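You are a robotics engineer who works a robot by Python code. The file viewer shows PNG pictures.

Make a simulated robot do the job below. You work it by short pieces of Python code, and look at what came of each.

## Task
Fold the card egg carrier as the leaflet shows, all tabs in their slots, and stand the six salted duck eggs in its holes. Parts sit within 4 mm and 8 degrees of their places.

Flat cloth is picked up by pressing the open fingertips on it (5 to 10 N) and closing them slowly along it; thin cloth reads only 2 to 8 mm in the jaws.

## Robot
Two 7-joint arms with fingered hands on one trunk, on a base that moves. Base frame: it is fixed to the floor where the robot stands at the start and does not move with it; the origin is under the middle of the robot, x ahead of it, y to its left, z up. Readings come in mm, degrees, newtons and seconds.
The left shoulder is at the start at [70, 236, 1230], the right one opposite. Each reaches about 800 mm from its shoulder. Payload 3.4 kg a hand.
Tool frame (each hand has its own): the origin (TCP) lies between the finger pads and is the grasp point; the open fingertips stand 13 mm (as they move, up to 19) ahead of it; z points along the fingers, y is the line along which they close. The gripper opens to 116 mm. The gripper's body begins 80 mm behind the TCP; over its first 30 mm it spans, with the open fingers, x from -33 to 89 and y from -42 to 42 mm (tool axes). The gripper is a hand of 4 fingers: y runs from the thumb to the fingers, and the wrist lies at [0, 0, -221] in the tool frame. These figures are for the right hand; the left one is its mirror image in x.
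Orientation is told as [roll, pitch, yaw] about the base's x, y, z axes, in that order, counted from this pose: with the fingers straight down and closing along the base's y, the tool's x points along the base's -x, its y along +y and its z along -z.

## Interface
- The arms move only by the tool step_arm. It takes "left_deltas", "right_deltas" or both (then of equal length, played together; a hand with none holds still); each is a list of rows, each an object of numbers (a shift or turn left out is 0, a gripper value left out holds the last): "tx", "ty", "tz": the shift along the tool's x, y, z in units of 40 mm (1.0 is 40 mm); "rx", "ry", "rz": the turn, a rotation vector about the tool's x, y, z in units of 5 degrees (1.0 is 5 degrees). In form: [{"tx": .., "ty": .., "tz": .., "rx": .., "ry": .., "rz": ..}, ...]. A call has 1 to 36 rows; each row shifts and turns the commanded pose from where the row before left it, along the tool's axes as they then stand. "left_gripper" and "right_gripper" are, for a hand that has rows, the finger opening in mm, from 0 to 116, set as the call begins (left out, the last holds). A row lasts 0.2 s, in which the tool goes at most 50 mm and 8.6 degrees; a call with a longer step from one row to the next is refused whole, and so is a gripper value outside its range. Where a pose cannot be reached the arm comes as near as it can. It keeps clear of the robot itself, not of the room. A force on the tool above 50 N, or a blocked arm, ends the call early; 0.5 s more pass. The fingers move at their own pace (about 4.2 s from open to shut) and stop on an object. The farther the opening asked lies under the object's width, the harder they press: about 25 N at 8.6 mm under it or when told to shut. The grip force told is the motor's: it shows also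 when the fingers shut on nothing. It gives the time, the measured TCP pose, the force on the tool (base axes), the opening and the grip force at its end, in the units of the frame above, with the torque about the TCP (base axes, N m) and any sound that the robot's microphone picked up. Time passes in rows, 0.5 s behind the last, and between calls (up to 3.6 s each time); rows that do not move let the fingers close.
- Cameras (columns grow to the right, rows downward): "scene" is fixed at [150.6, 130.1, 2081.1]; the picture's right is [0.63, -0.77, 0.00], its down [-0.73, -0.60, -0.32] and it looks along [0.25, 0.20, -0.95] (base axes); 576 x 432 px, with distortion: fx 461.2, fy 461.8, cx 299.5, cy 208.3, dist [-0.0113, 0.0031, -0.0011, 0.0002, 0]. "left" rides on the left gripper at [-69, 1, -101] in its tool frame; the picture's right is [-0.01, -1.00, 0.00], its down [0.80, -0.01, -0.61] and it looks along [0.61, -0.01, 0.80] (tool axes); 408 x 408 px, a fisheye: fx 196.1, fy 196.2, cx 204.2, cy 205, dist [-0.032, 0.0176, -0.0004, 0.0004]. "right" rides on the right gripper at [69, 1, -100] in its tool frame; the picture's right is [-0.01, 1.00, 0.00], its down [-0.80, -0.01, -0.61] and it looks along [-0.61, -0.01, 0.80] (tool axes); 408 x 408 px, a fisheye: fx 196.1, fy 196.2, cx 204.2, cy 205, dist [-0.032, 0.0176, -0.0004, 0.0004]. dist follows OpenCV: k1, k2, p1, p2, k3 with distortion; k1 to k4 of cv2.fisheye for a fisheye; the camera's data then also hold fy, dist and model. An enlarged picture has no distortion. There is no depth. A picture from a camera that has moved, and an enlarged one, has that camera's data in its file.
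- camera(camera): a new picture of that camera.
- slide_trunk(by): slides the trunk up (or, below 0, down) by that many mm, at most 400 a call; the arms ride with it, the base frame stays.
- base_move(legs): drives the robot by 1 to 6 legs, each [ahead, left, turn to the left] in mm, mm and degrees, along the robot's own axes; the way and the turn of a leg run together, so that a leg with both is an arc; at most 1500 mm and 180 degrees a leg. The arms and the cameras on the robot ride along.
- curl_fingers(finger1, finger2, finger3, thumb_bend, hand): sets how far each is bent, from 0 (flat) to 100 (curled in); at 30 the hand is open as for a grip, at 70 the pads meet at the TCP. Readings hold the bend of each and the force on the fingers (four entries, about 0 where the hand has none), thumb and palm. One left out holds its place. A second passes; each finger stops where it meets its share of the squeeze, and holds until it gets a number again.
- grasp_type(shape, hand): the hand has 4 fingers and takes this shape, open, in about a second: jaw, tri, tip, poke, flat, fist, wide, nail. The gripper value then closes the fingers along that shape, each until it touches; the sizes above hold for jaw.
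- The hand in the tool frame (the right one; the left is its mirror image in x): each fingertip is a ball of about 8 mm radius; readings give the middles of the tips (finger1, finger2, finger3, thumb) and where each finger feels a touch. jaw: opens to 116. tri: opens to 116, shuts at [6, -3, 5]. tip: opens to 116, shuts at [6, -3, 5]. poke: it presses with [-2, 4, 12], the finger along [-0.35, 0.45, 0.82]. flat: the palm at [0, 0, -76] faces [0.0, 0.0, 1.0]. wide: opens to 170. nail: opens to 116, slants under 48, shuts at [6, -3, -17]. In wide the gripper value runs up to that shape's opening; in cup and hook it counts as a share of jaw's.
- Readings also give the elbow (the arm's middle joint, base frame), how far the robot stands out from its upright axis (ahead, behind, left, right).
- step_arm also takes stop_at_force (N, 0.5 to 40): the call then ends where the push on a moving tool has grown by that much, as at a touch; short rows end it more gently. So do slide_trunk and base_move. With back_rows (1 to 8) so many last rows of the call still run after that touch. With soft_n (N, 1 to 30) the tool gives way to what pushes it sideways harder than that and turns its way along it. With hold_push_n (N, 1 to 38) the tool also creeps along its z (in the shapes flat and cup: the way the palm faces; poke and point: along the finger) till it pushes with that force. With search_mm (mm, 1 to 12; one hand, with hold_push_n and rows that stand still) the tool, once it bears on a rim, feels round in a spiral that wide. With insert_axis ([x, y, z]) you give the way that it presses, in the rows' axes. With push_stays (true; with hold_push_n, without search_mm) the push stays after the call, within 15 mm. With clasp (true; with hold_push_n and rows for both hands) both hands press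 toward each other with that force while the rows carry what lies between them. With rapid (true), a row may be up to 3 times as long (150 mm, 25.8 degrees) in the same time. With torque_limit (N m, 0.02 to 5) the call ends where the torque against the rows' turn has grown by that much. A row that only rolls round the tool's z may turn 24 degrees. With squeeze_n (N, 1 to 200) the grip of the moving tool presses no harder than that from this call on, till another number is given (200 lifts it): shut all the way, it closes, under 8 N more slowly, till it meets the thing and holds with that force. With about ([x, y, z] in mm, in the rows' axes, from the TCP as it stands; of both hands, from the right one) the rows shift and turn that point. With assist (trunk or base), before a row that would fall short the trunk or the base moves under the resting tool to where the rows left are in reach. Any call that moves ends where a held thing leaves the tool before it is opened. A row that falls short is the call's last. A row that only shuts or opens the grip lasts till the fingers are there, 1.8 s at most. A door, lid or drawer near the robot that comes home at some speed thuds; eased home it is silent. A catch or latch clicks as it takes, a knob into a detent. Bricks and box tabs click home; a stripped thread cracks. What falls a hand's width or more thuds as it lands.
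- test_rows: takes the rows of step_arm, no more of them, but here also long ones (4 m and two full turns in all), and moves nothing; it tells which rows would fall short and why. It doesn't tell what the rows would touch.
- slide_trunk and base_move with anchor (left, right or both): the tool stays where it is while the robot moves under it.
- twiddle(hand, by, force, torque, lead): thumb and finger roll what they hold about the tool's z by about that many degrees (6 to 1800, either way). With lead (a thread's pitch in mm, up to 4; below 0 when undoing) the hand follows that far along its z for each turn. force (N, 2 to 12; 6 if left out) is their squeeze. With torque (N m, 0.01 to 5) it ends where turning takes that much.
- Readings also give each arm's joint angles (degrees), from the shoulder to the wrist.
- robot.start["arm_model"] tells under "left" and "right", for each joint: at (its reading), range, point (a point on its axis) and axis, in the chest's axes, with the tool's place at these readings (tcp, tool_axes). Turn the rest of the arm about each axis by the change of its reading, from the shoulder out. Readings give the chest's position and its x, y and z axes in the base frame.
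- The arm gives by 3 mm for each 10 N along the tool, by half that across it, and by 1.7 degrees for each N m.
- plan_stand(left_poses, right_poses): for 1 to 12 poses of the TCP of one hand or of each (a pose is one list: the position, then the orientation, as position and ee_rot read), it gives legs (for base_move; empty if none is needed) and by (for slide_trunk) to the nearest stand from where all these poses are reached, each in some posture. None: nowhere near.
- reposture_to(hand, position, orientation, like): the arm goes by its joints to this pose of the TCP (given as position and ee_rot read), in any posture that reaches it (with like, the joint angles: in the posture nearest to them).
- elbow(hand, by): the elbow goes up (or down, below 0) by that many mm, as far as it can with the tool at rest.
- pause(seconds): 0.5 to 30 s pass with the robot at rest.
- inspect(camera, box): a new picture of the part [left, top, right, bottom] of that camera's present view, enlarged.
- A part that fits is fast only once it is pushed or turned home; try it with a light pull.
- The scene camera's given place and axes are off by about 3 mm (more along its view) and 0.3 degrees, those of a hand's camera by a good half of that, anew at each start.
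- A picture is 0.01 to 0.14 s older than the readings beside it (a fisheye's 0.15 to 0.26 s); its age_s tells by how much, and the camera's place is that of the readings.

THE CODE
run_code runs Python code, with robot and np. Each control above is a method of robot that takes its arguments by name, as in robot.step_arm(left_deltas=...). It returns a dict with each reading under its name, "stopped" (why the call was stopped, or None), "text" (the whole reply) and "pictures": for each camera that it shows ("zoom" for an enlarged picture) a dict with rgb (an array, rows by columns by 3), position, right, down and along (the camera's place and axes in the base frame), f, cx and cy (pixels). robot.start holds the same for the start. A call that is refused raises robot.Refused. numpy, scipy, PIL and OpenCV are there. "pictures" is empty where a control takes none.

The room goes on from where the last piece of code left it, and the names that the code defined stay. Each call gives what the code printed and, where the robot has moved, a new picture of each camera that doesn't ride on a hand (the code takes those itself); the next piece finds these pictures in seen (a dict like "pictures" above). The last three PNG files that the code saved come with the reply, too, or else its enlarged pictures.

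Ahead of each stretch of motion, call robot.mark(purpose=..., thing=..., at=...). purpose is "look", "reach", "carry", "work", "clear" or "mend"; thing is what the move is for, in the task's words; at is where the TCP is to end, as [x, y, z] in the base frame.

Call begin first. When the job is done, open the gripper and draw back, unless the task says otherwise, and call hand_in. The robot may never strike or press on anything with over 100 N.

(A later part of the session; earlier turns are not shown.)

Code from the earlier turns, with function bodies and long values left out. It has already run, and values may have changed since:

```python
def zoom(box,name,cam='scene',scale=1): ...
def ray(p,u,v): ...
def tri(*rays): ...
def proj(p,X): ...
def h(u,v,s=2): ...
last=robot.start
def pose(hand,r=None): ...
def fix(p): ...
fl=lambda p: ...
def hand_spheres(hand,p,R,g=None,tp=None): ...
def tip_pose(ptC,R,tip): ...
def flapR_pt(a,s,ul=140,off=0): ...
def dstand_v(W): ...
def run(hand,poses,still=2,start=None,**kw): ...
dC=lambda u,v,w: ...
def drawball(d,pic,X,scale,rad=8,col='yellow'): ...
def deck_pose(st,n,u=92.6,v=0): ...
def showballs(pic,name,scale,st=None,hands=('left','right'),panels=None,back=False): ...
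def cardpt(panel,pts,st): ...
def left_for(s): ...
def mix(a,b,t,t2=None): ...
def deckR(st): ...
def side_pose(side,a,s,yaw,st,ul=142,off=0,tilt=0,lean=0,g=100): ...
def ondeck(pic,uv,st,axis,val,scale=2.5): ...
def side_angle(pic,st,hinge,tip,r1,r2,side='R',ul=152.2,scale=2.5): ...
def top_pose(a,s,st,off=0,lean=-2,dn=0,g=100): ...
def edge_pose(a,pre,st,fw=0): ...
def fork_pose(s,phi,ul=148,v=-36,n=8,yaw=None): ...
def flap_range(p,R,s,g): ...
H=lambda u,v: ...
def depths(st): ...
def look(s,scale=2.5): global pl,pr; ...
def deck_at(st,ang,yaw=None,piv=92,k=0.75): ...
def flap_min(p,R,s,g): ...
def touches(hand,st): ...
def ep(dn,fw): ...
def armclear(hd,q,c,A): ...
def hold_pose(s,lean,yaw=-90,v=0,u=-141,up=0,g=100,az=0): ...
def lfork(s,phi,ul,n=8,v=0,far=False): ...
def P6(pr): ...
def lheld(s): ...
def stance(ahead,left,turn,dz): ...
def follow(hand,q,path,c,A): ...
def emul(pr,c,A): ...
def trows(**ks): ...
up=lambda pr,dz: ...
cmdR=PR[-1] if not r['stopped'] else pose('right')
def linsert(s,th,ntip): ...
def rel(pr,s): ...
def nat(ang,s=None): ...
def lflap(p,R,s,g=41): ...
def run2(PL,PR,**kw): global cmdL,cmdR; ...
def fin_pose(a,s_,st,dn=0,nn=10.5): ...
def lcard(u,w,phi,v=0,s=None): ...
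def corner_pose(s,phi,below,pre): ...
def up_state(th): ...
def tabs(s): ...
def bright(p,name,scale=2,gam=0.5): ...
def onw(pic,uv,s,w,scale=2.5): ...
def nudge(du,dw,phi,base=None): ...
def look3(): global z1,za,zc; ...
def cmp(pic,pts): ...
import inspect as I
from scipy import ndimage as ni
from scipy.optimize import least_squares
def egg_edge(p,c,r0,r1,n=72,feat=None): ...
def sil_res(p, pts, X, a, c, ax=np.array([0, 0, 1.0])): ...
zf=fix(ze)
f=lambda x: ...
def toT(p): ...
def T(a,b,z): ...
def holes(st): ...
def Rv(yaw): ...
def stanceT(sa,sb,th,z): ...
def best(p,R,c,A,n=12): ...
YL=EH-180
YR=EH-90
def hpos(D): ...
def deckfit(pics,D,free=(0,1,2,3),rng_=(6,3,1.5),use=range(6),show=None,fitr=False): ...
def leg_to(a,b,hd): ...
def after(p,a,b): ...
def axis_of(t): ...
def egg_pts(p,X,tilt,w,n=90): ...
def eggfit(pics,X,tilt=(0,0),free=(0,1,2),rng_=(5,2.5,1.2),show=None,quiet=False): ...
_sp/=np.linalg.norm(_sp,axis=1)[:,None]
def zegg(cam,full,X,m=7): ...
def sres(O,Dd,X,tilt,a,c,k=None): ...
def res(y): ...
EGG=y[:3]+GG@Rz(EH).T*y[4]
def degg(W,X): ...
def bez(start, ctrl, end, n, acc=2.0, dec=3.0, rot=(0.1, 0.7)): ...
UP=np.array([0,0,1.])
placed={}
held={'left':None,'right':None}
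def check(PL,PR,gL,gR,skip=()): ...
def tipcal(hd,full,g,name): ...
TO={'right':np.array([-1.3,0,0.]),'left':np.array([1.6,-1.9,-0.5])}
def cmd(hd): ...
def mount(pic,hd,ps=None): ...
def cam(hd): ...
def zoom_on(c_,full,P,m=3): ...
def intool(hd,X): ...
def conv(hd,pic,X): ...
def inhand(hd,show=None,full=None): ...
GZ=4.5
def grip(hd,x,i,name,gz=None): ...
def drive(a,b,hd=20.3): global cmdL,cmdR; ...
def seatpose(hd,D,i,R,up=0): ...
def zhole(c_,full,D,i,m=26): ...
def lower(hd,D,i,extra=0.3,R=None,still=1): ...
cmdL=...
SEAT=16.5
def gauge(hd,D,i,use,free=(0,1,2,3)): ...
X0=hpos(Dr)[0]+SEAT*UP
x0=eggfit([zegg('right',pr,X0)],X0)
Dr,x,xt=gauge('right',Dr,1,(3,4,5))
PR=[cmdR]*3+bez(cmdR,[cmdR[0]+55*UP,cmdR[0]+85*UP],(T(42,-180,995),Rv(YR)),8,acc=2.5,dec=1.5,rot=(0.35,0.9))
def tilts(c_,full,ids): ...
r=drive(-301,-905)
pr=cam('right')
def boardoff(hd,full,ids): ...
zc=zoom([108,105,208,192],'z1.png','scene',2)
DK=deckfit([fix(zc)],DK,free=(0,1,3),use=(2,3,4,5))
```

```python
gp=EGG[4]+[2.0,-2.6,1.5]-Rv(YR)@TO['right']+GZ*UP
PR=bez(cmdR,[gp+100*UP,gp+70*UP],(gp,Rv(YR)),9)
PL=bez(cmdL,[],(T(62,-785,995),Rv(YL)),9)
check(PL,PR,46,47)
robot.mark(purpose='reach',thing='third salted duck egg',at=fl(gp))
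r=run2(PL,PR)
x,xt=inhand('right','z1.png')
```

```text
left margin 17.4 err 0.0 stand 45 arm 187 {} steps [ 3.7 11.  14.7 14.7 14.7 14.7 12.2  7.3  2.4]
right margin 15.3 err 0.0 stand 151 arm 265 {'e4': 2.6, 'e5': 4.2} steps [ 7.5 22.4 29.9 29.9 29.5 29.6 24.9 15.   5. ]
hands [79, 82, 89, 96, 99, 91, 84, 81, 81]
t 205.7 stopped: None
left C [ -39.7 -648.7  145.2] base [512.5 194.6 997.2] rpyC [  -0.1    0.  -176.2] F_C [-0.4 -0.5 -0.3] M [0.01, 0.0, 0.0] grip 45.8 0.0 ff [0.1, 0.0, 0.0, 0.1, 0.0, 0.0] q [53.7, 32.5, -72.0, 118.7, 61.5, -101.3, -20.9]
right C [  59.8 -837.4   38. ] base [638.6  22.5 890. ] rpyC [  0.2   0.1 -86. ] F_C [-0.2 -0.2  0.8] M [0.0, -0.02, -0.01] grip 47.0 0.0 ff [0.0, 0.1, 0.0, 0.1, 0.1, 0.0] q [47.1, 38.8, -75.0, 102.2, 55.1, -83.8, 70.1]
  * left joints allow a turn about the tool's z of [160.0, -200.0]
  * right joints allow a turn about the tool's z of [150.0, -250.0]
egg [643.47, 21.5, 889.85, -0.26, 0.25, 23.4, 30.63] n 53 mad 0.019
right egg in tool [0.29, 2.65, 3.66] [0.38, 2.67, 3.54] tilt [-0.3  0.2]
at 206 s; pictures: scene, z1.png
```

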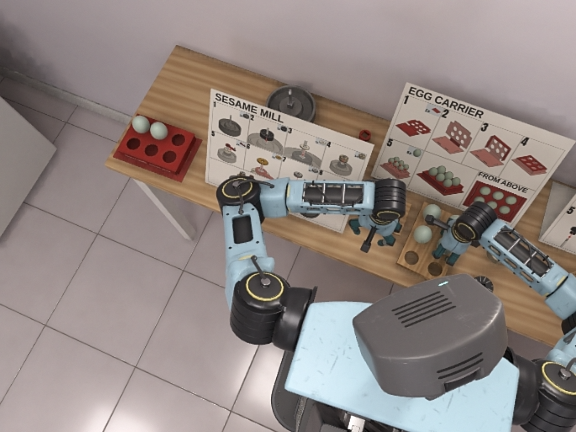

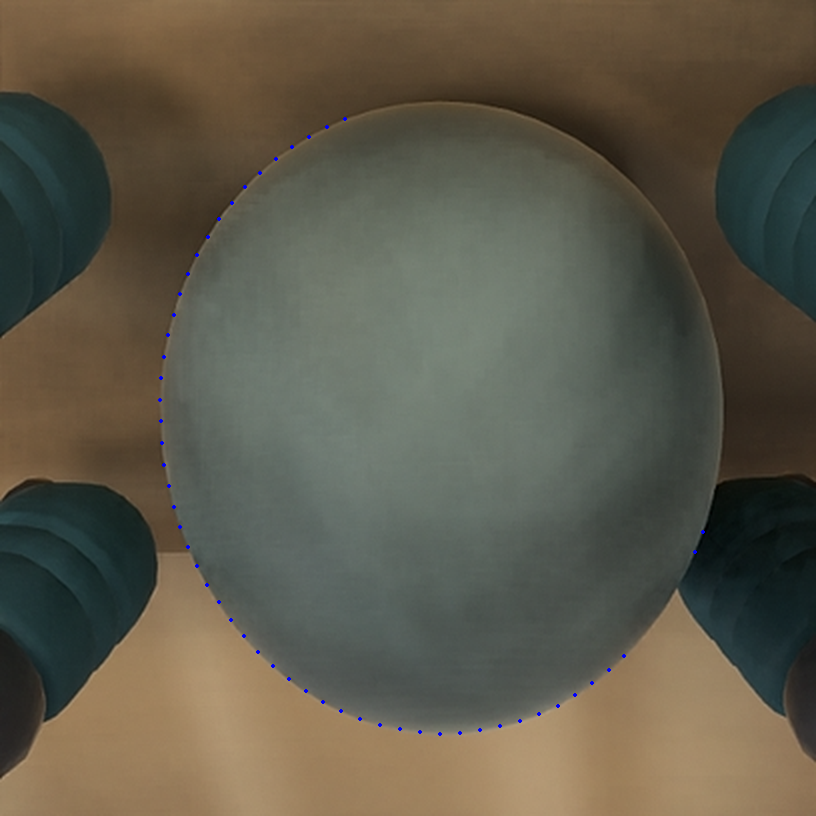

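```python
exec(I.getsource(egg_pts).replace("ins[1]<75 or not(0.93<","ins[1]<48 or not(0.88<"))
ok=grip('right',x,4,'third salted duck egg'); print(ok)
pl=cam('left'); bright(pl,'pl.png',2.5,0.8)
oL=boardoff('left',pl,(1,2)); print(cmdL[0]-pose('left')[0])
```

```text
corr [-0.4  2.6 -1.1]
t 207.0 stopped: None
left C [ -40.1 -648.4  144.7] base [512.1 194.8 996.7] rpyC [  -0.2    0.  -176.2] F_C [0.  0.2 0.7] M [-0.02, -0.01, -0.05] grip 45.8 0.1 ff [0.0, 0.0, 0.0, 0.1, 0.1, 0.0] q [53.7, 32.6, -72.1, 118.8, 61.4, -101.2, -20.9]
right C [  62.  -836.1   39. ] base [640.6  24.1 891. ] rpyC [  0.2   0.1 -86. ] F_C [0.1 0.6 0.6] M [-0.02, -0.04, -0.01] grip 27.9 3.9 ff [2.7, 3.4, 2.6, 0.0, 3.2, 0.1] q [47.4, 38.6, -74.8, 101.8, 55.4, -83.9, 69.7]
  * left_mean force [-0.18, -0.05, 0.08]
  * right_mean force [0.07, -0.39, -0.07]
  * right_touch [[13.9, 15.6, 6.3], [-14.2, 19.5, 6.3], [-13.1, -20.1, 6.0], [15.1, -17.0, 5.4]]
  * right joints allow a turn about the tool's z of [150.0, -250.0]
egg [643.0, 20.71, 889.83, 0.25, 1.25, 23.4, 30.63] n 78 mad 0.021
right egg in tool [-0.15, -0.49, 5.03] [0.07, -0.51, 4.69] tilt [0.3 1.3]
True
<string>:7: RuntimeWarning: invalid value encountered in sqrt
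too few 0
egg [705.67, 108.7, 881.24, 0.0, 0.0, 23.4, 30.63] n 36 mad 0.483
left [[-188.8  101.5  186.3]
 [  14.7    4.4   -5.8]]
[ 0.9  1.1 -1.7]
at 207 s; pictures: scene, z1.png, pl.png
```

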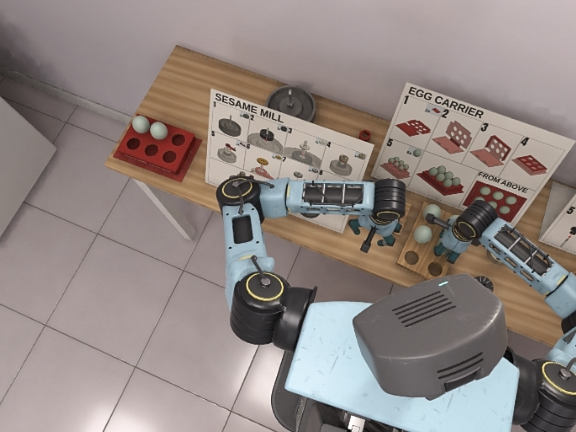

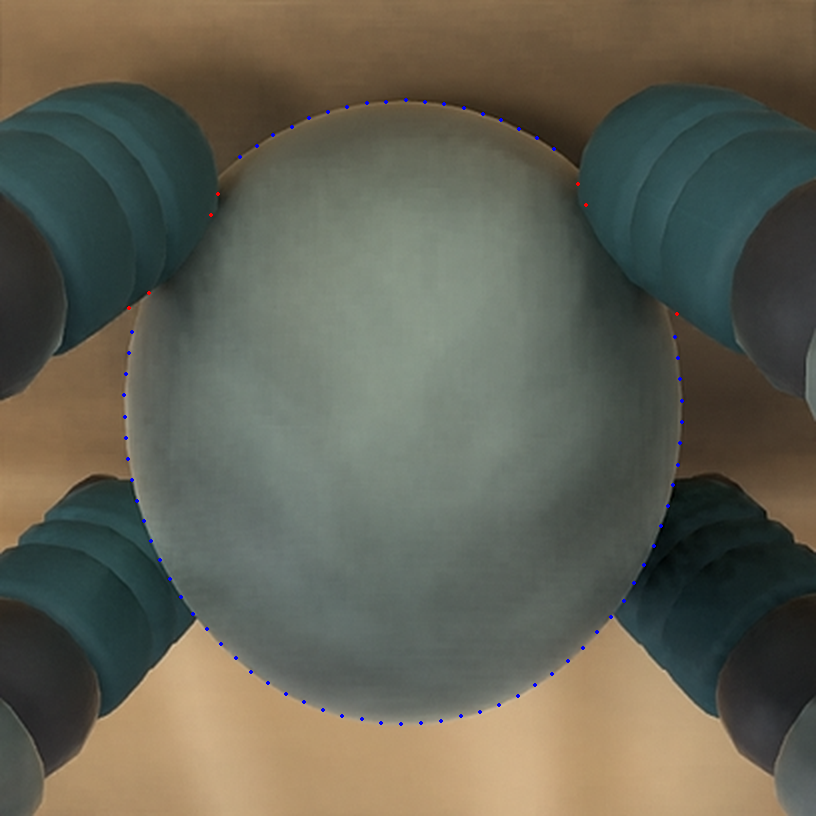

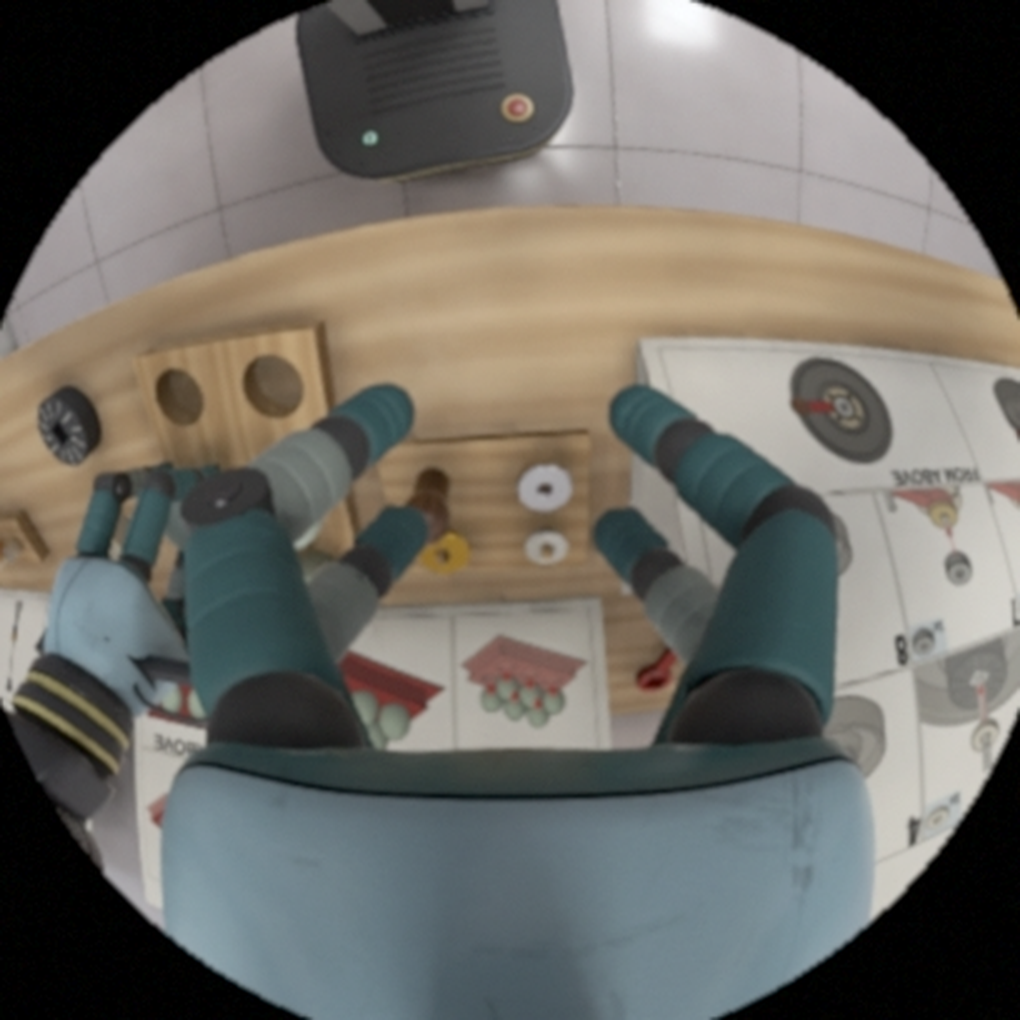

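```python
zh=zoom_on('left',pl,np.r_[EGG[0][:2],866]+_sp*[26,26,0],0); bright(zh,'z1.png',2,0.7)
a=ni.gaussian_filter(np.asarray(zh['rgb']).astype(float).sum(2),1); pts=[]
for t in np.linspace(0,2*np.pi,60,endpoint=False):
    rr=np.arange(12,25,0.05); X=np.r_[EGG[0][:2],866]+np.outer(rr,[np.cos(t),np.sin(t),0]); uv=proj(zh,X)
    s_=ni.map_coordinates(a,[uv[:,1],uv[:,0]],order=1,mode='nearest'); pts.append(X[np.argmax(np.gradient(ni.gaussian_filter1d(s_,3)))][:2])
pts=np.array(pts); s=least_squares(lambda y:np.linalg.norm(pts-y[:2],axis=1)-y[2],np.r_[EGG[0][:2],18],loss='cauchy',f_scale=0.3); print(s.x,s.x[:2]-EGG[0][:2],np.median(abs(s.fun)))
KN,e_=tri(ray(zf,*h(228,222)),ray(pr,*H(745,221))); print(toT(KN),e_, toT(EGG[1]),toT(EGG[2]))
for i in (1,2):
    W,rad,_=hand_spheres('left',EGG[i]+GZ*UP,Rv(YL),46); print((np.linalg.norm(W-KN,axis=1)-rad).min()-14)
```

```text
[561.6  73.5  19.7] [ 3.2 -2.4] 0.0592675504471174
[ 143.5 -836.1  904.1] [1.9400477119631063, 1.9400477119632749] [ 138.6 -918.5  887.1] [ 206.1 -923.9  887.1]
20.636765732824955
41.18877597054211
at 207 s; pictures: z1.png
```

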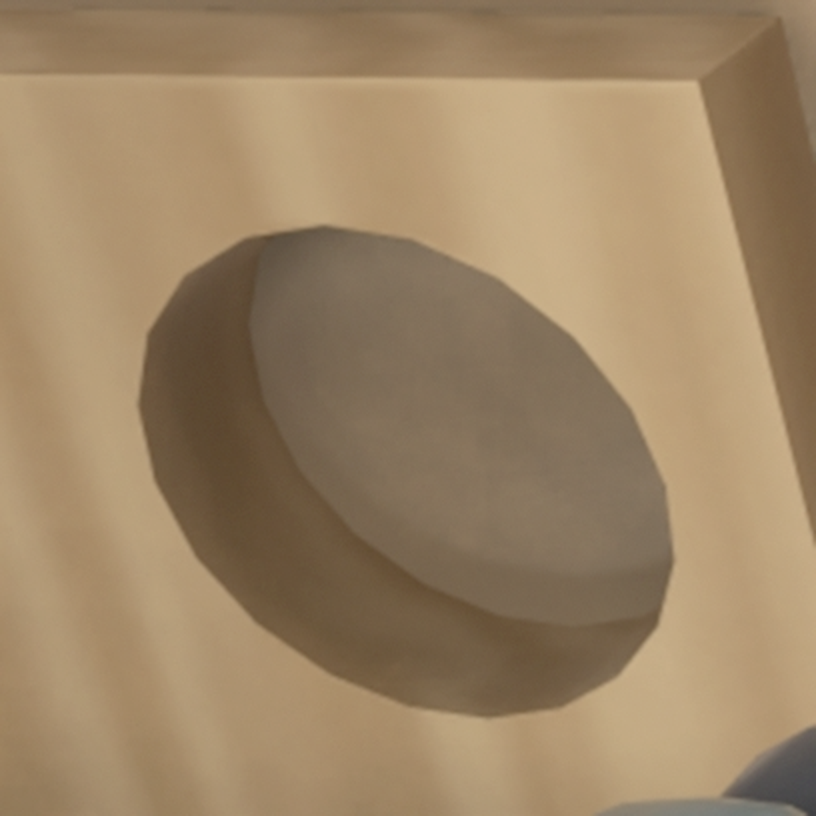

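```python
gp=EGG[1]+[2.8,-3.0,0]-Rv(YL)@TO['left']+GZ*UP
PR=bez(cmdR,[cmdR[0]+45*UP,cmdR[0]+85*UP],(T(44,-1090,995),Rv(YR)),9,acc=2.5,dec=2); PR+=[PR[-1]]*3
PL=[cmdL]*3+bez(cmdL,[gp+108*UP,gp+78*UP],(gp,Rv(YL)),9)
check(PL,PR,48,30)
print('knob',min((np.linalg.norm(W-KN,axis=1)-rad).min()-14 for W,rad,_ in (hand_spheres('left',*q,48) for q in PL)))
robot.mark(purpose='reach',thing='fourth salted duck egg',at=fl(gp))
r=run2(PL,PR,left_gripper=49)
x,xt=inhand('right'); held['right']=intool('right',x)
x,xt=inhand('left','z1.png')
```

```text
left margin 15.9 err 0.0 stand 51 arm 156 {'e1': 1.8} steps [ 0.   0.   0.   8.8 26.5 35.4 35.4 35.1 34.7 29.5 17.7  5.9]
right margin 6.7 err 0.0 stand 179 arm 278 {'e5': 10.1, 'egg-e5': 18.3} steps [ 5.7 17.  28.2 28.1 28.3 28.4 28.4 21.3  7.1  0.   0.   0. ]
hands [80, 76, 77, 78, 71, 69, 64, 66, 72, 60, 57, 56]
knob 22.457905059225965
t 210.0 stopped: None
left C [  56.5 -774.    36.7] base [626.1  84.7 888.7] rpyC [  -0.2    0.  -176.2] F_C [0.5 0.3 0.2] M [-0.01, 0.0, 0.02] grip 48.5 0.1 ff [0.0, 0.1, 0.0, 0.1, 0.1, 0.1] q [53.5, -1.6, -80.7, 68.5, 52.1, -85.4, -30.8]
right C [ -13.9 -948.6  137.9] base [582.  -98.3 989.9] rpyC [  0.2   0.2 -86. ] F_C [-0.4  0.6 -1.6] M [0.0, 0.0, -0.02] grip 27.7 5.5 ff [4.5, 5.1, 5.3, 0.1, 5.8, 0.0] q [45.4, 71.0, -66.7, 137.5, 66.4, -86.8, 73.4]
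  * right_touch [[13.7, 14.9, 5.3], [-13.7, 18.3, 5.1], [-14.9, -18.5, 5.7], [14.9, -16.5, 5.1]]
  * left joints allow a turn about the tool's z of [140.0, -190.0]
  * right joints allow a turn about the tool's z of [100.0, -240.0]
egg [583.38, -101.65, 989.99, 0.99, -0.58, 23.4, 30.63] n 73 mad 0.044
right egg in tool [-0.13, 0.04, 4.77] [-0.27, -0.04, 5.01] tilt [ 1.  -0.6]
egg [627.06, 89.47, 889.63, 0.47, 0.64, 23.4, 30.63] n 90 mad 0.017
left egg in tool [0.69, -2.66, 0.88] [0.79, -2.66, 1.02] tilt [0.5 0.6]
at 210 s; pictures: scene, z1.png
```

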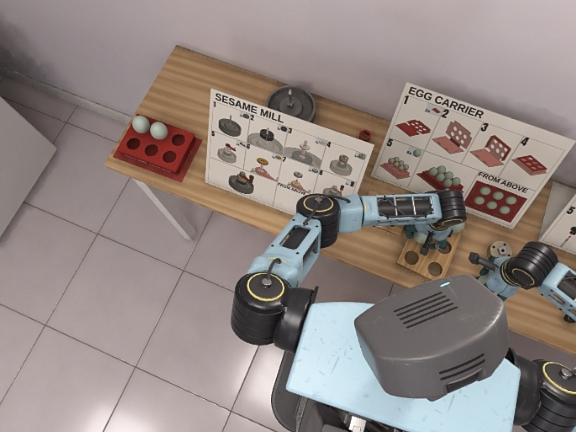

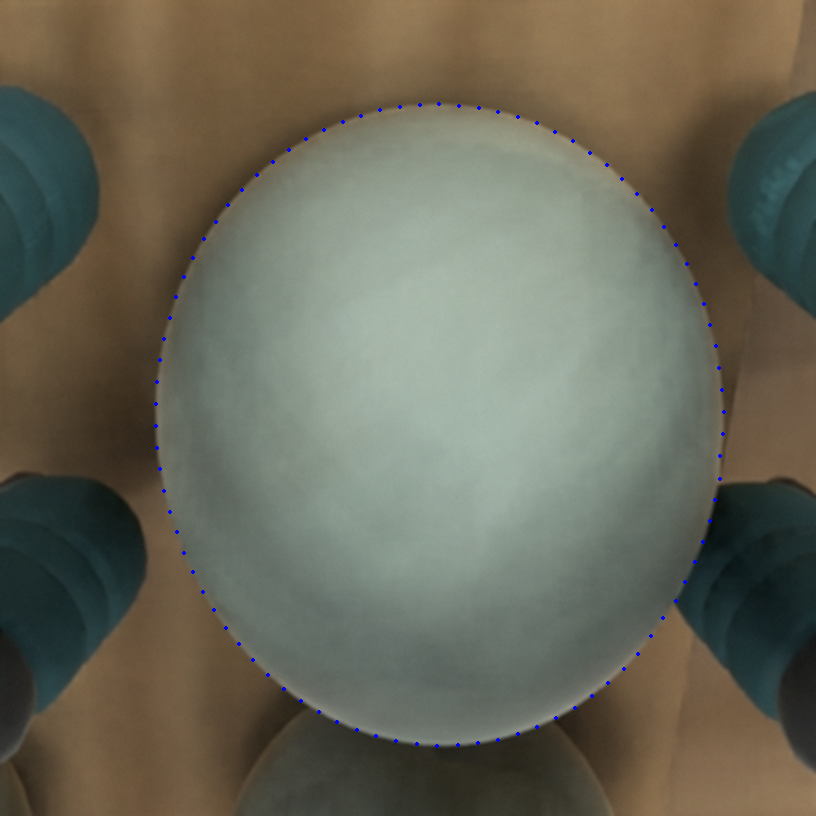

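```python
ok=grip('left',x,1,'fourth salted duck egg'); print(ok); assert ok
PL=bez(cmdL,[cmdL[0]+45*UP,cmdL[0]+75*UP],(T(50,-875,990),Rv(YL)),7,acc=2.5,dec=1.5)
check(PL,None,30,30)
robot.mark(purpose='carry',thing='two salted duck eggs',at=fl(PL[-1][0]))
r=run2(PL,None)
assert r['stopped'] is None and r['left_grip_width']>24
robot.mark(purpose='carry',thing='two salted duck eggs',at=after(cmdL[0],-298,-160))
r=drive(-298,-160)
pl=cam('left'); bright(pl,'pl.png',2.5,0.8)
for hd in ('left','right'):
    x,xt=inhand(hd); held[hd]=intool(hd,x)
Dl=deckfit([zhole('left',pl,DK,3,30)],DK+[2,-1,2,0],free=(0,1,2),use=(3,),show='z1.png')
```

```text
corr [ 0.  -2.4 -2.7]
t 211.8 stopped: None
left C [  56.4 -770.6   40. ] base [625.5  88.1 892. ] rpyC [  -0.2    0.  -176.2] F_C [-0.6 -1.7 -0.5] M [-0.01, 0.0, 0.01] grip 28.4 6.3 ff [5.6, 5.1, 5.0, 0.0, 4.3, 0.1] q [53.7, -0.8, -80.4, 69.6, 52.3, -85.9, -30.8]
right C [ -13.9 -948.7  137.9] base [582.  -98.4 989.9] rpyC [  0.2   0.2 -86. ] F_C [-0.5  0.5 -1.9] M [-0.02, -0.03, 0.0] grip 27.7 6.2 ff [4.1, 5.5, 5.4, 0.0, 5.1, 0.0] q [45.4, 71.0, -66.7, 137.5, 66.4, -86.8, 73.4]
  * left_mean force [0.11, -0.53, 0.28]
  * left_touch [[-15.1, 17.2, 5.8], [13.7, 18.4, 5.8], [14.0, -18.3, 5.1], [-14.5, -16.7, 4.5]]
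  * right_mean force [0.09, -0.02, -0.76]
  * right_touch [[14.0, 14.8, 5.7], [-13.1, 17.6, 4.9], [-15.1, -19.8, 6.1], [14.5, -16.8, 5.7]]
  * left joints allow a turn about the tool's z of [140.0, -200.0]
egg [627.24, 89.63, 889.04, 1.02, 1.56, 23.4, 30.63] n 76 mad 0.015
left egg in tool [0.73, -0.44, 3.89] [0.99, -0.36, 4.29] tilt [1.  1.6]
True
left margin 18.3 err 0.0 stand 121 arm 157 {'egg-e2': 19.5} steps [ 6.1 18.4 30.4 30.5 30.7 30.7 10.2]
right margin 6.8 err 0.0 stand 307 arm 418 {} steps [0. 0. 0. 0. 0. 0. 0.]
hands [59, 63, 72, 65, 68, 78, 82]
t 213.8 stopped: None
left C [ -38.4 -736.6  136.8] base [526.7 107.8 988.8] rpyC [  -0.3    0.3 -176.3] F_C [-1.1  0.5 -0.9] M [-0.01, 0.02, 0.0] grip 27.9 6.0 ff [5.1, 4.6, 6.0, 0.1, 5.2, 0.0] q [54.7, 15.6, -76.8, 109.4, 57.8, -102.7, -13.3]
right C [ -13.7 -948.6  137.8] base [582.2 -98.3 989.8] rpyC [  0.1   0.2 -86. ] F_C [ 0.7  0.7 -0.8] M [0.02, 0.03, 0.03] grip 27.5 5.7 ff [4.2, 5.5, 5.4, 0.0, 4.8, 0.1] q [45.4, 71.1, -66.6, 137.4, 66.5, -86.7, 73.3]
  * left_touch [[-14.2, 15.6, 6.6], [13.9, 17.6, 5.6], [15.0, -18.0, 5.0], [-14.3, -17.3, 5.8]]
  * right_touch [[13.3, 14.6, 5.6], [-14.6, 17.7, 4.7], [-14.8, -19.4, 6.6], [15.3, -16.8, 4.8]]
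  * left joints allow a turn about the tool's z of [160.0, -190.0]
stand clearance 49
t 218.7 stopped: None
left C [-152.5  -13.8  137. ] base [307.9 806.1 989. ] rpyC [  -0.2    0.1 -176.1] F_C [ 0.7 -0.5 -0.7] M [0.02, 0.02, -0.01] grip 27.9 6.6 ff [5.1, 5.0, 6.2, 0.0, 4.7, 0.0] q [54.7, 15.4, -76.8, 109.3, 58.0, -102.8, -13.3]
right C [-127.8 -224.3  137.5] base [363.2 601.5 989.5] rpyC [  0.1   0.2 -85.9] F_C [-0.  -0.7 -0.6] M [-0.02, 0.03, 0.05] grip 27.0 6.4 ff [4.2, 6.0, 5.0, 0.0, 5.7, 0.1] q [45.4, 71.1, -66.6, 137.5, 66.5, -86.7, 73.3]
  * left_touch [[-14.5, 16.0, 5.9], [14.9, 18.5, 5.4], [15.2, -18.1, 6.0], [-14.6, -16.8, 5.5]]
  * right_touch [[13.9, 16.1, 5.4], [-14.8, 17.9, 5.4], [-15.0, -19.2, 6.7], [14.8, -16.0, 4.9]]
robot [-299.4 -156.4    0. ] 21.7 L [  42.5 -142.9  990. ] R [  37.2 -357.9  995. ]
egg [310.55, 805.89, 985.66, 0.38, 0.44, 23.4, 30.63] n 75 mad 0.02
left egg in tool [0.81, -0.42, 4.2] [0.91, -0.4, 4.34] tilt [0.4 0.4]
egg [366.4, 597.57, 990.16, 0.07, 0.42, 23.4, 30.63] n 74 mad 0.041
right egg in tool [-0.3, -0.15, 4.92] [-0.25, -0.16, 4.84] tilt [0.1 0.4]
deck [371.62, 844.11, 882.12, 18.01] n 16 mad 0.0
at 219 s; pictures: scene, pl.png, z1.png
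```

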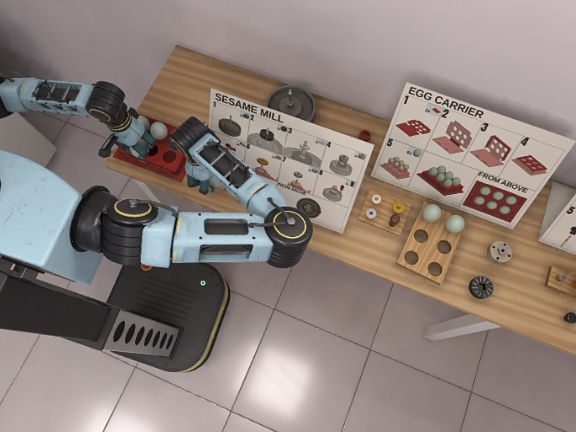

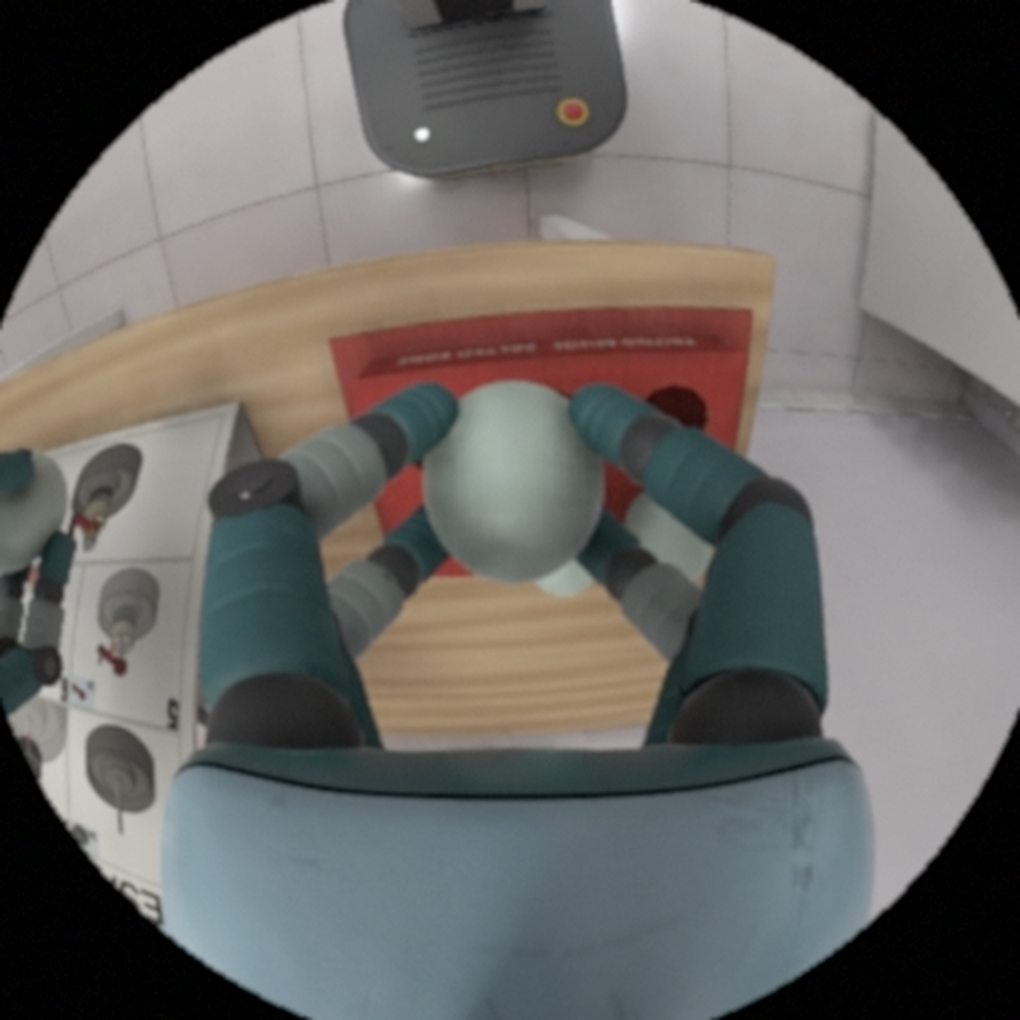

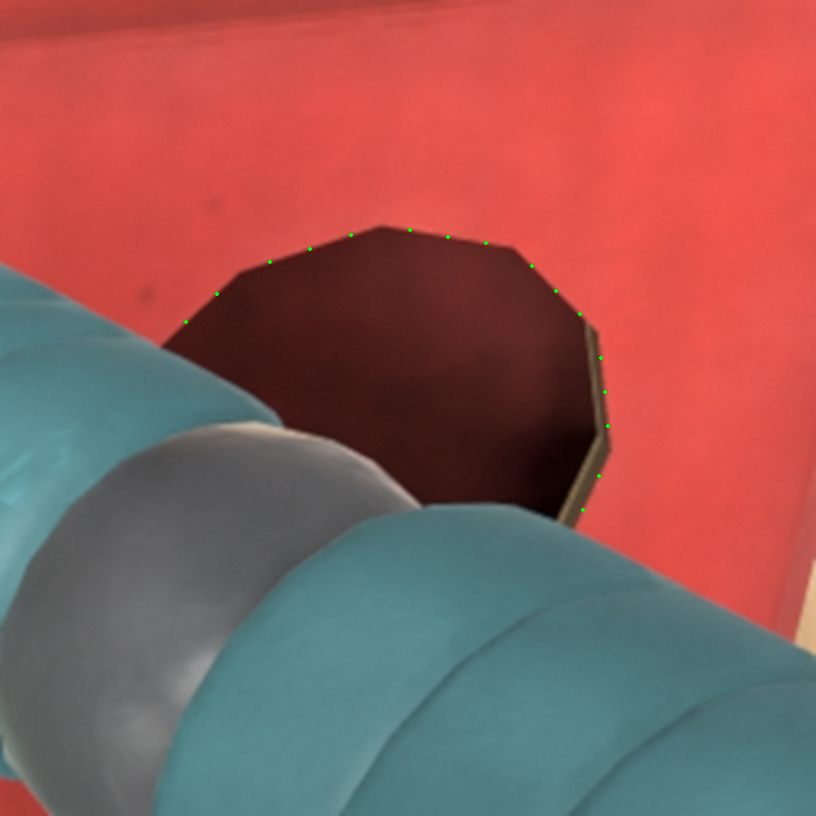

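```python
Dl=np.array([372,845,883,18.0])
for i in placed: placed[i]=hpos(Dl)[i]+SEAT*UP
e=seatpose('left',Dl,3,Rv(DK[3]-180),11)
PL=bez(cmdL,[e[0]+65*UP,e[0]+40*UP],e,7)
PR=bez(cmdR,[],(T(48,-262,990),Rv(DK[3]-90)),7)
check(PL,PR,28,28)
robot.mark(purpose='carry',thing='salted duck egg to the front left hole',at=fl(e[0]-11*UP))
r=run2(PL,PR)
Dl,x,xt=gauge('left',Dl,3,(3,4,5)); held['left']=intool('left',x)
```

```text
left margin 14.8 err 0.0 stand 131 arm 249 {'h0': 15.2, 'egg-h0': 12.4} steps [ 7.4 22.2 29.5 29.1 24.5 14.8  4.9]
right margin 7.1 err 0.0 stand 49 arm 193 {} steps [ 5.4 16.1 21.5 21.5 17.9 10.7  3.6]
hands [84, 87, 91, 93, 80, 65, 60]
t 221.5 stopped: None
left C [-123.1   70.6   63.3] base [324.7 893.9 915.3] rpyC [  -0.3    0.  -170.4] F_C [-0.4 -0.  -1. ] M [0.01, 0.03, 0.0] grip 27.9 5.7 ff [5.0, 5.0, 6.2, 0.1, 4.8, 0.0] q [49.4, 27.6, -77.0, 103.4, 53.6, -91.0, -22.4]
right C [-133.2 -127.8  132.9] base [343.7 696.2 984.9] rpyC [ -0.    0.3 -80.3] F_C [ 0.2 -0.1 -1.1] M [0.02, -0.04, 0.04] grip 27.6 6.1 ff [4.3, 6.9, 5.8, 0.0, 7.0, 0.0] q [48.8, 47.3, -70.5, 129.3, 61.2, -96.9, 79.0]
  * left_touch [[-14.0, 17.6, 6.5], [15.1, 17.9, 5.3], [14.8, -18.3, 5.3], [-14.6, -17.2, 5.2]]
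  * right_touch [[13.9, 16.0, 5.2], [-15.4, 18.0, 4.3], [-15.4, -19.2, 4.7], [14.1, -16.8, 4.2]]
  * left joints allow a turn about the tool's z of [160.0, -240.0]
  * right joints allow a turn about the tool's z of [100.0, -260.0]
egg [326.5, 891.3, 910.46, 0.55, 0.69, 23.4, 30.63] n 73 mad 0.013
left egg in tool [0.75, -0.43, 4.04] [0.89, -0.41, 4.24] tilt [0.6 0.7]
deck [370.41, 843.67, 882.29, 18.11] n 64 mad 0.05 ('ri', np.float64(19.67))
egg-seat [ 1.6  1.4 11.9]
at 222 s; pictures: scene, p.png
```

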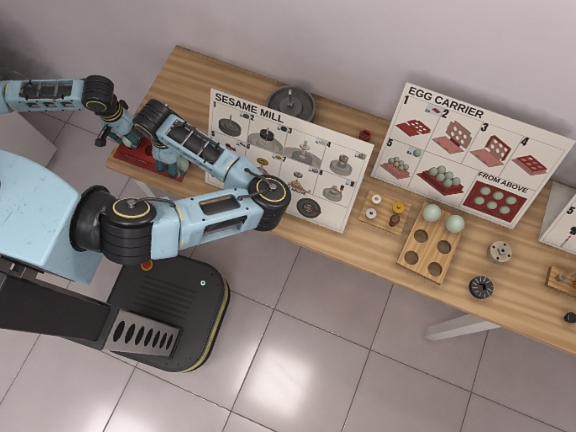

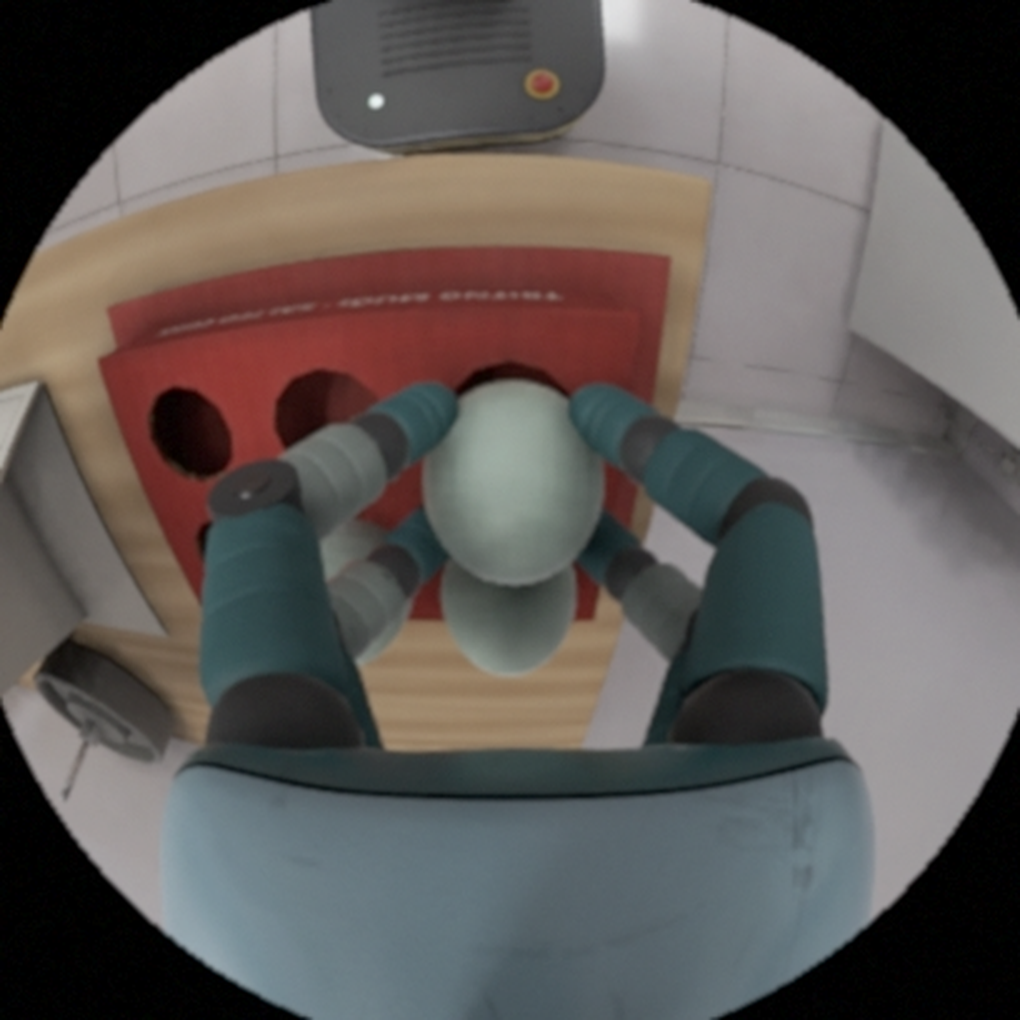

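```python
r=lower('left',Dl+[-0.3,0,0,0],3,extra=0.3,still=2)
Dl,x,xt=gauge('left',Dl,3,(4,5))
pr=cam('right'); Dr=deckfit([zhole('right',pr,Dl,i,30) for i in (2,4,5)],Dl+[2,0,3,0],use=(2,4,5),fitr=True)
```

```text
move [ -1.9  -1.4 -12.2]
t 223.1 stopped: None
left C [-124.1   68.    52.5] base [324.1 891.2 904.5] rpyC [  -0.2    0.1 -170.4] F_C [0.8 0.5 3.7] M [0.0, 0.02, 0.01] grip 28.2 5.5 ff [5.3, 6.0, 6.7, 0.1, 5.5, 0.0] q [48.4, 27.5, -77.8, 102.6, 52.5, -89.6, -22.5]
right C [-133.4 -127.8  132.9] base [343.5 696.1 984.9] rpyC [ -0.    0.3 -80.3] F_C [-0.   0.4 -0.5] M [-0.02, -0.01, 0.0] grip 27.6 6.6 ff [4.1, 6.3, 5.5, 0.0, 6.7, 0.0] q [48.8, 47.3, -70.5, 129.2, 61.2, -96.8, 79.0]
  * left_mean force [0.57, 0.27, 3.72]
  * left_touch [[-13.8, 16.1, 5.6], [15.1, 19.0, 5.2], [15.3, -18.3, 4.2], [-14.7, -16.8, 5.2]]
  * right_mean force [-0.42, -0.03, -0.62]
  * right_touch [[13.5, 16.1, 4.8], [-14.5, 18.6, 4.7], [-14.8, -18.4, 6.1], [13.9, -17.3, 5.6]]
  * left joints allow a turn about the tool's z of [160.0, -240.0]
egg [324.61, 889.97, 898.66, 0.35, 0.73, 23.4, 30.63] n 73 mad 0.011
left egg in tool [0.87, -0.5, 3.74] [0.95, -0.48, 3.87] tilt [0.4 0.7]
deck [370.37, 844.03, 881.85, 18.12] n 45 mad 0.02 ('ri', np.float64(19.65))
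egg-seat [-0.2 -0.2  0.4]
deck [374.17, 842.98, 885.13, 18.04] n 125 mad 0.03 ('ri', np.float64(19.68))
at 223 s; pictures: scene, p.png
```

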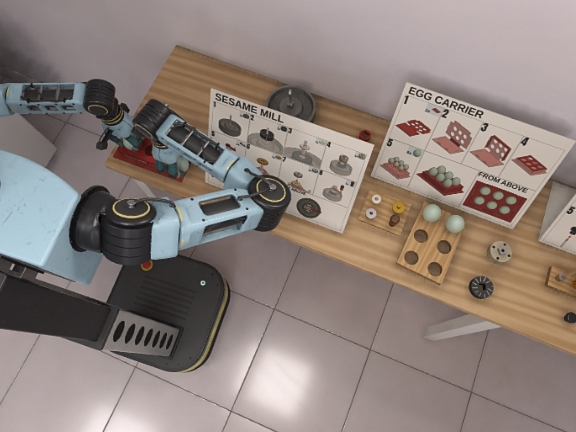

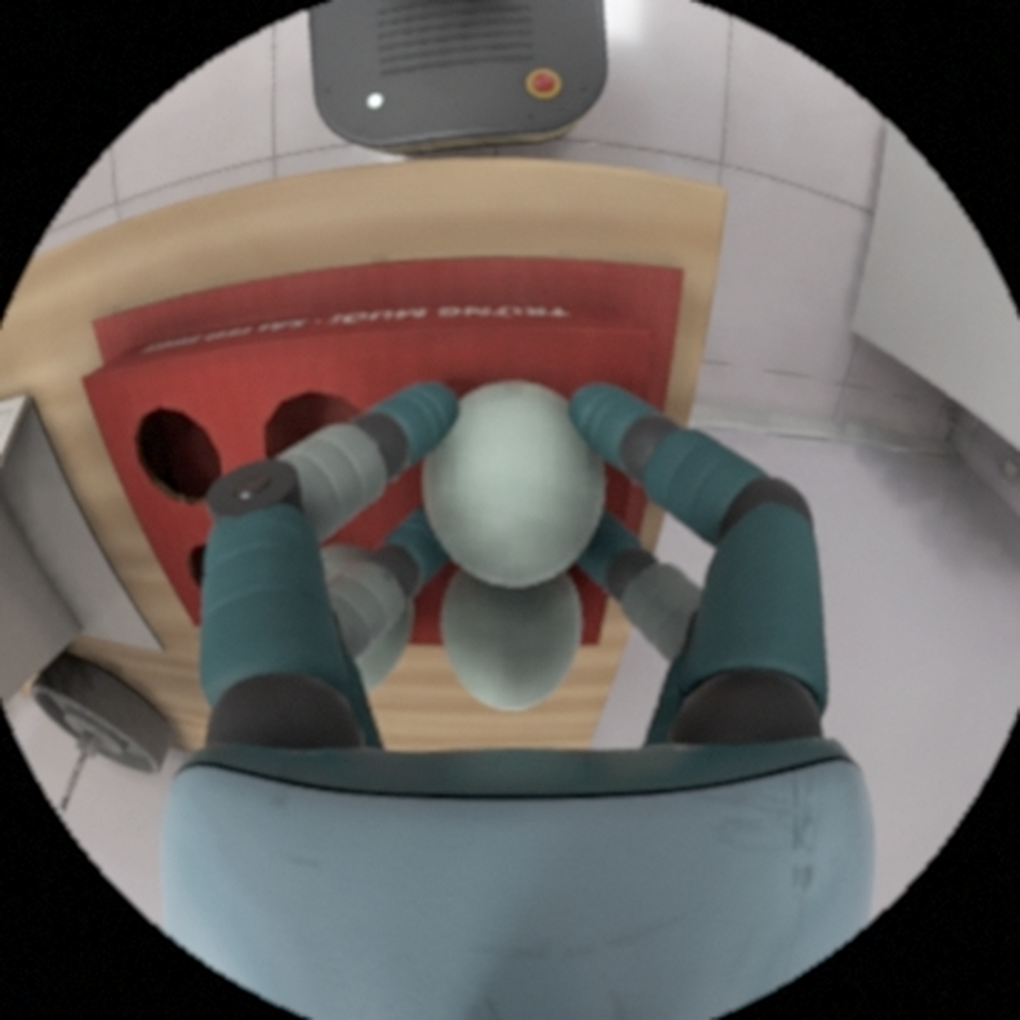

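```python
placed[3]=x[:3].copy(); held['left']=None
for i in (0,1): placed[i]=hpos(Dr)[i]+SEAT*UP
SEAT=17.0
e=seatpose('right',Dr+[-1,-1,0.5,0],2,Rv(DK[3]-90),11)
PL=[cmdL]*3+bez(cmdL,[cmdL[0]+55*UP,cmdL[0]+85*UP],(T(44,-5,995),Rv(YL)),7,acc=2.5,dec=2,rot=(0.4,0.95)); PL+=[PL[-1]]*2
PR=[cmdR]*4+bez(cmdR,[e[0]+68*UP,e[0]+45*UP],e,8)
check(PL,PR,49,28)
```

```text
left margin 20.1 err 0.0 stand 169 arm 258 {'h1': 18.0, 'h3': 5.3} steps [ 0.   0.   0.   5.7 17.1 28.4 28.  28.2 21.3  7.1  0.   0. ]
right margin 15.4 err 0.0 stand 41 arm 112 {'h1': 14.8, 'egg-h1': 13.3} steps [ 0.   0.   0.   0.   7.6 22.9 30.5 30.5 30.1 25.1 15.3  5.1]
hands [55, 55, 55, 57, 57, 51, 39, 52, 66, 70, 71, 71]
at 223 s; pictures: none, as the robot has not moved
```

```python
robot.mark(purpose='carry',thing='salted duck egg to the rear right hole',at=fl(e[0]-11*UP))
r=run2(PL,PR,left_gripper=49)
Dr,x,xt=gauge('right',Dr,2,(4,5,2)); held['right']=intool('right',x)
pr=cam('right')
for i in (1,3):
    X0=hpos(Dr)[i]+SEAT*UP; x0=eggfit([zegg('right',pr,X0)],X0); print(i,x0[:3]-X0)
print(toT(last['right_elbow']))
```

```text
t 227.3 stopped: None
left C [-169.2  124.   143.2] base [271.2 940.  995.2] rpyC [  -0.3    0.2 -176.3] F_C [-0.4  0.2  0.5] M [-0.04, -0.01, 0.02] grip 49.5 0.1 ff [0.0, 0.0, 0.0, 0.0, 0.0, 0.0] q [51.6, 43.3, -69.8, 124.6, 62.8, -98.9, -25.4]
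right C [-48.8 -32.1  63.4] base [413.2 803.2 915.4] rpyC [ -0.    0.2 -80.3] F_C [ 0.3  0.5 -1.5] M [-0.02, 0.0, -0.01] grip 27.2 6.0 ff [4.0, 6.1, 5.5, 0.1, 5.4, 0.0] q [51.7, 23.8, -74.3, 92.3, 55.2, -89.4, 67.4]
  * right_touch [[13.8, 14.5, 4.8], [-15.0, 17.7, 5.1], [-14.5, -20.2, 6.3], [15.0, -16.9, 5.5]]
  * left joints allow a turn about the tool's z of [150.0, -210.0]
  * right joints allow a turn about the tool's z of [140.0, -250.0]
egg [418.81, 795.81, 913.54, 0.87, -0.07, 23.4, 30.63] n 60 mad 0.021
right egg in tool [-0.2, -0.05, 4.95] [-0.23, -0.09, 5.02] tilt [ 0.9 -0.1]
deck [374.38, 839.88, 884.98, 17.78] n 51 mad 0.02 ('ri', np.float64(19.65))
egg-seat [-0.9  2.4 11.6]
egg [401.79, 848.92, 902.22, 0.0, 0.0, 23.4, 30.63] n 90 mad 0.02
1 [-0.2  0.2  0.2]
egg [329.02, 886.24, 901.85, 0.0, 0.0, 23.4, 30.63] n 44 mad 0.025
3 [ 0.  -0.1 -0.1]
[   4.7 -451.2 1155.2]
at 227 s; pictures: scene, p.png
```

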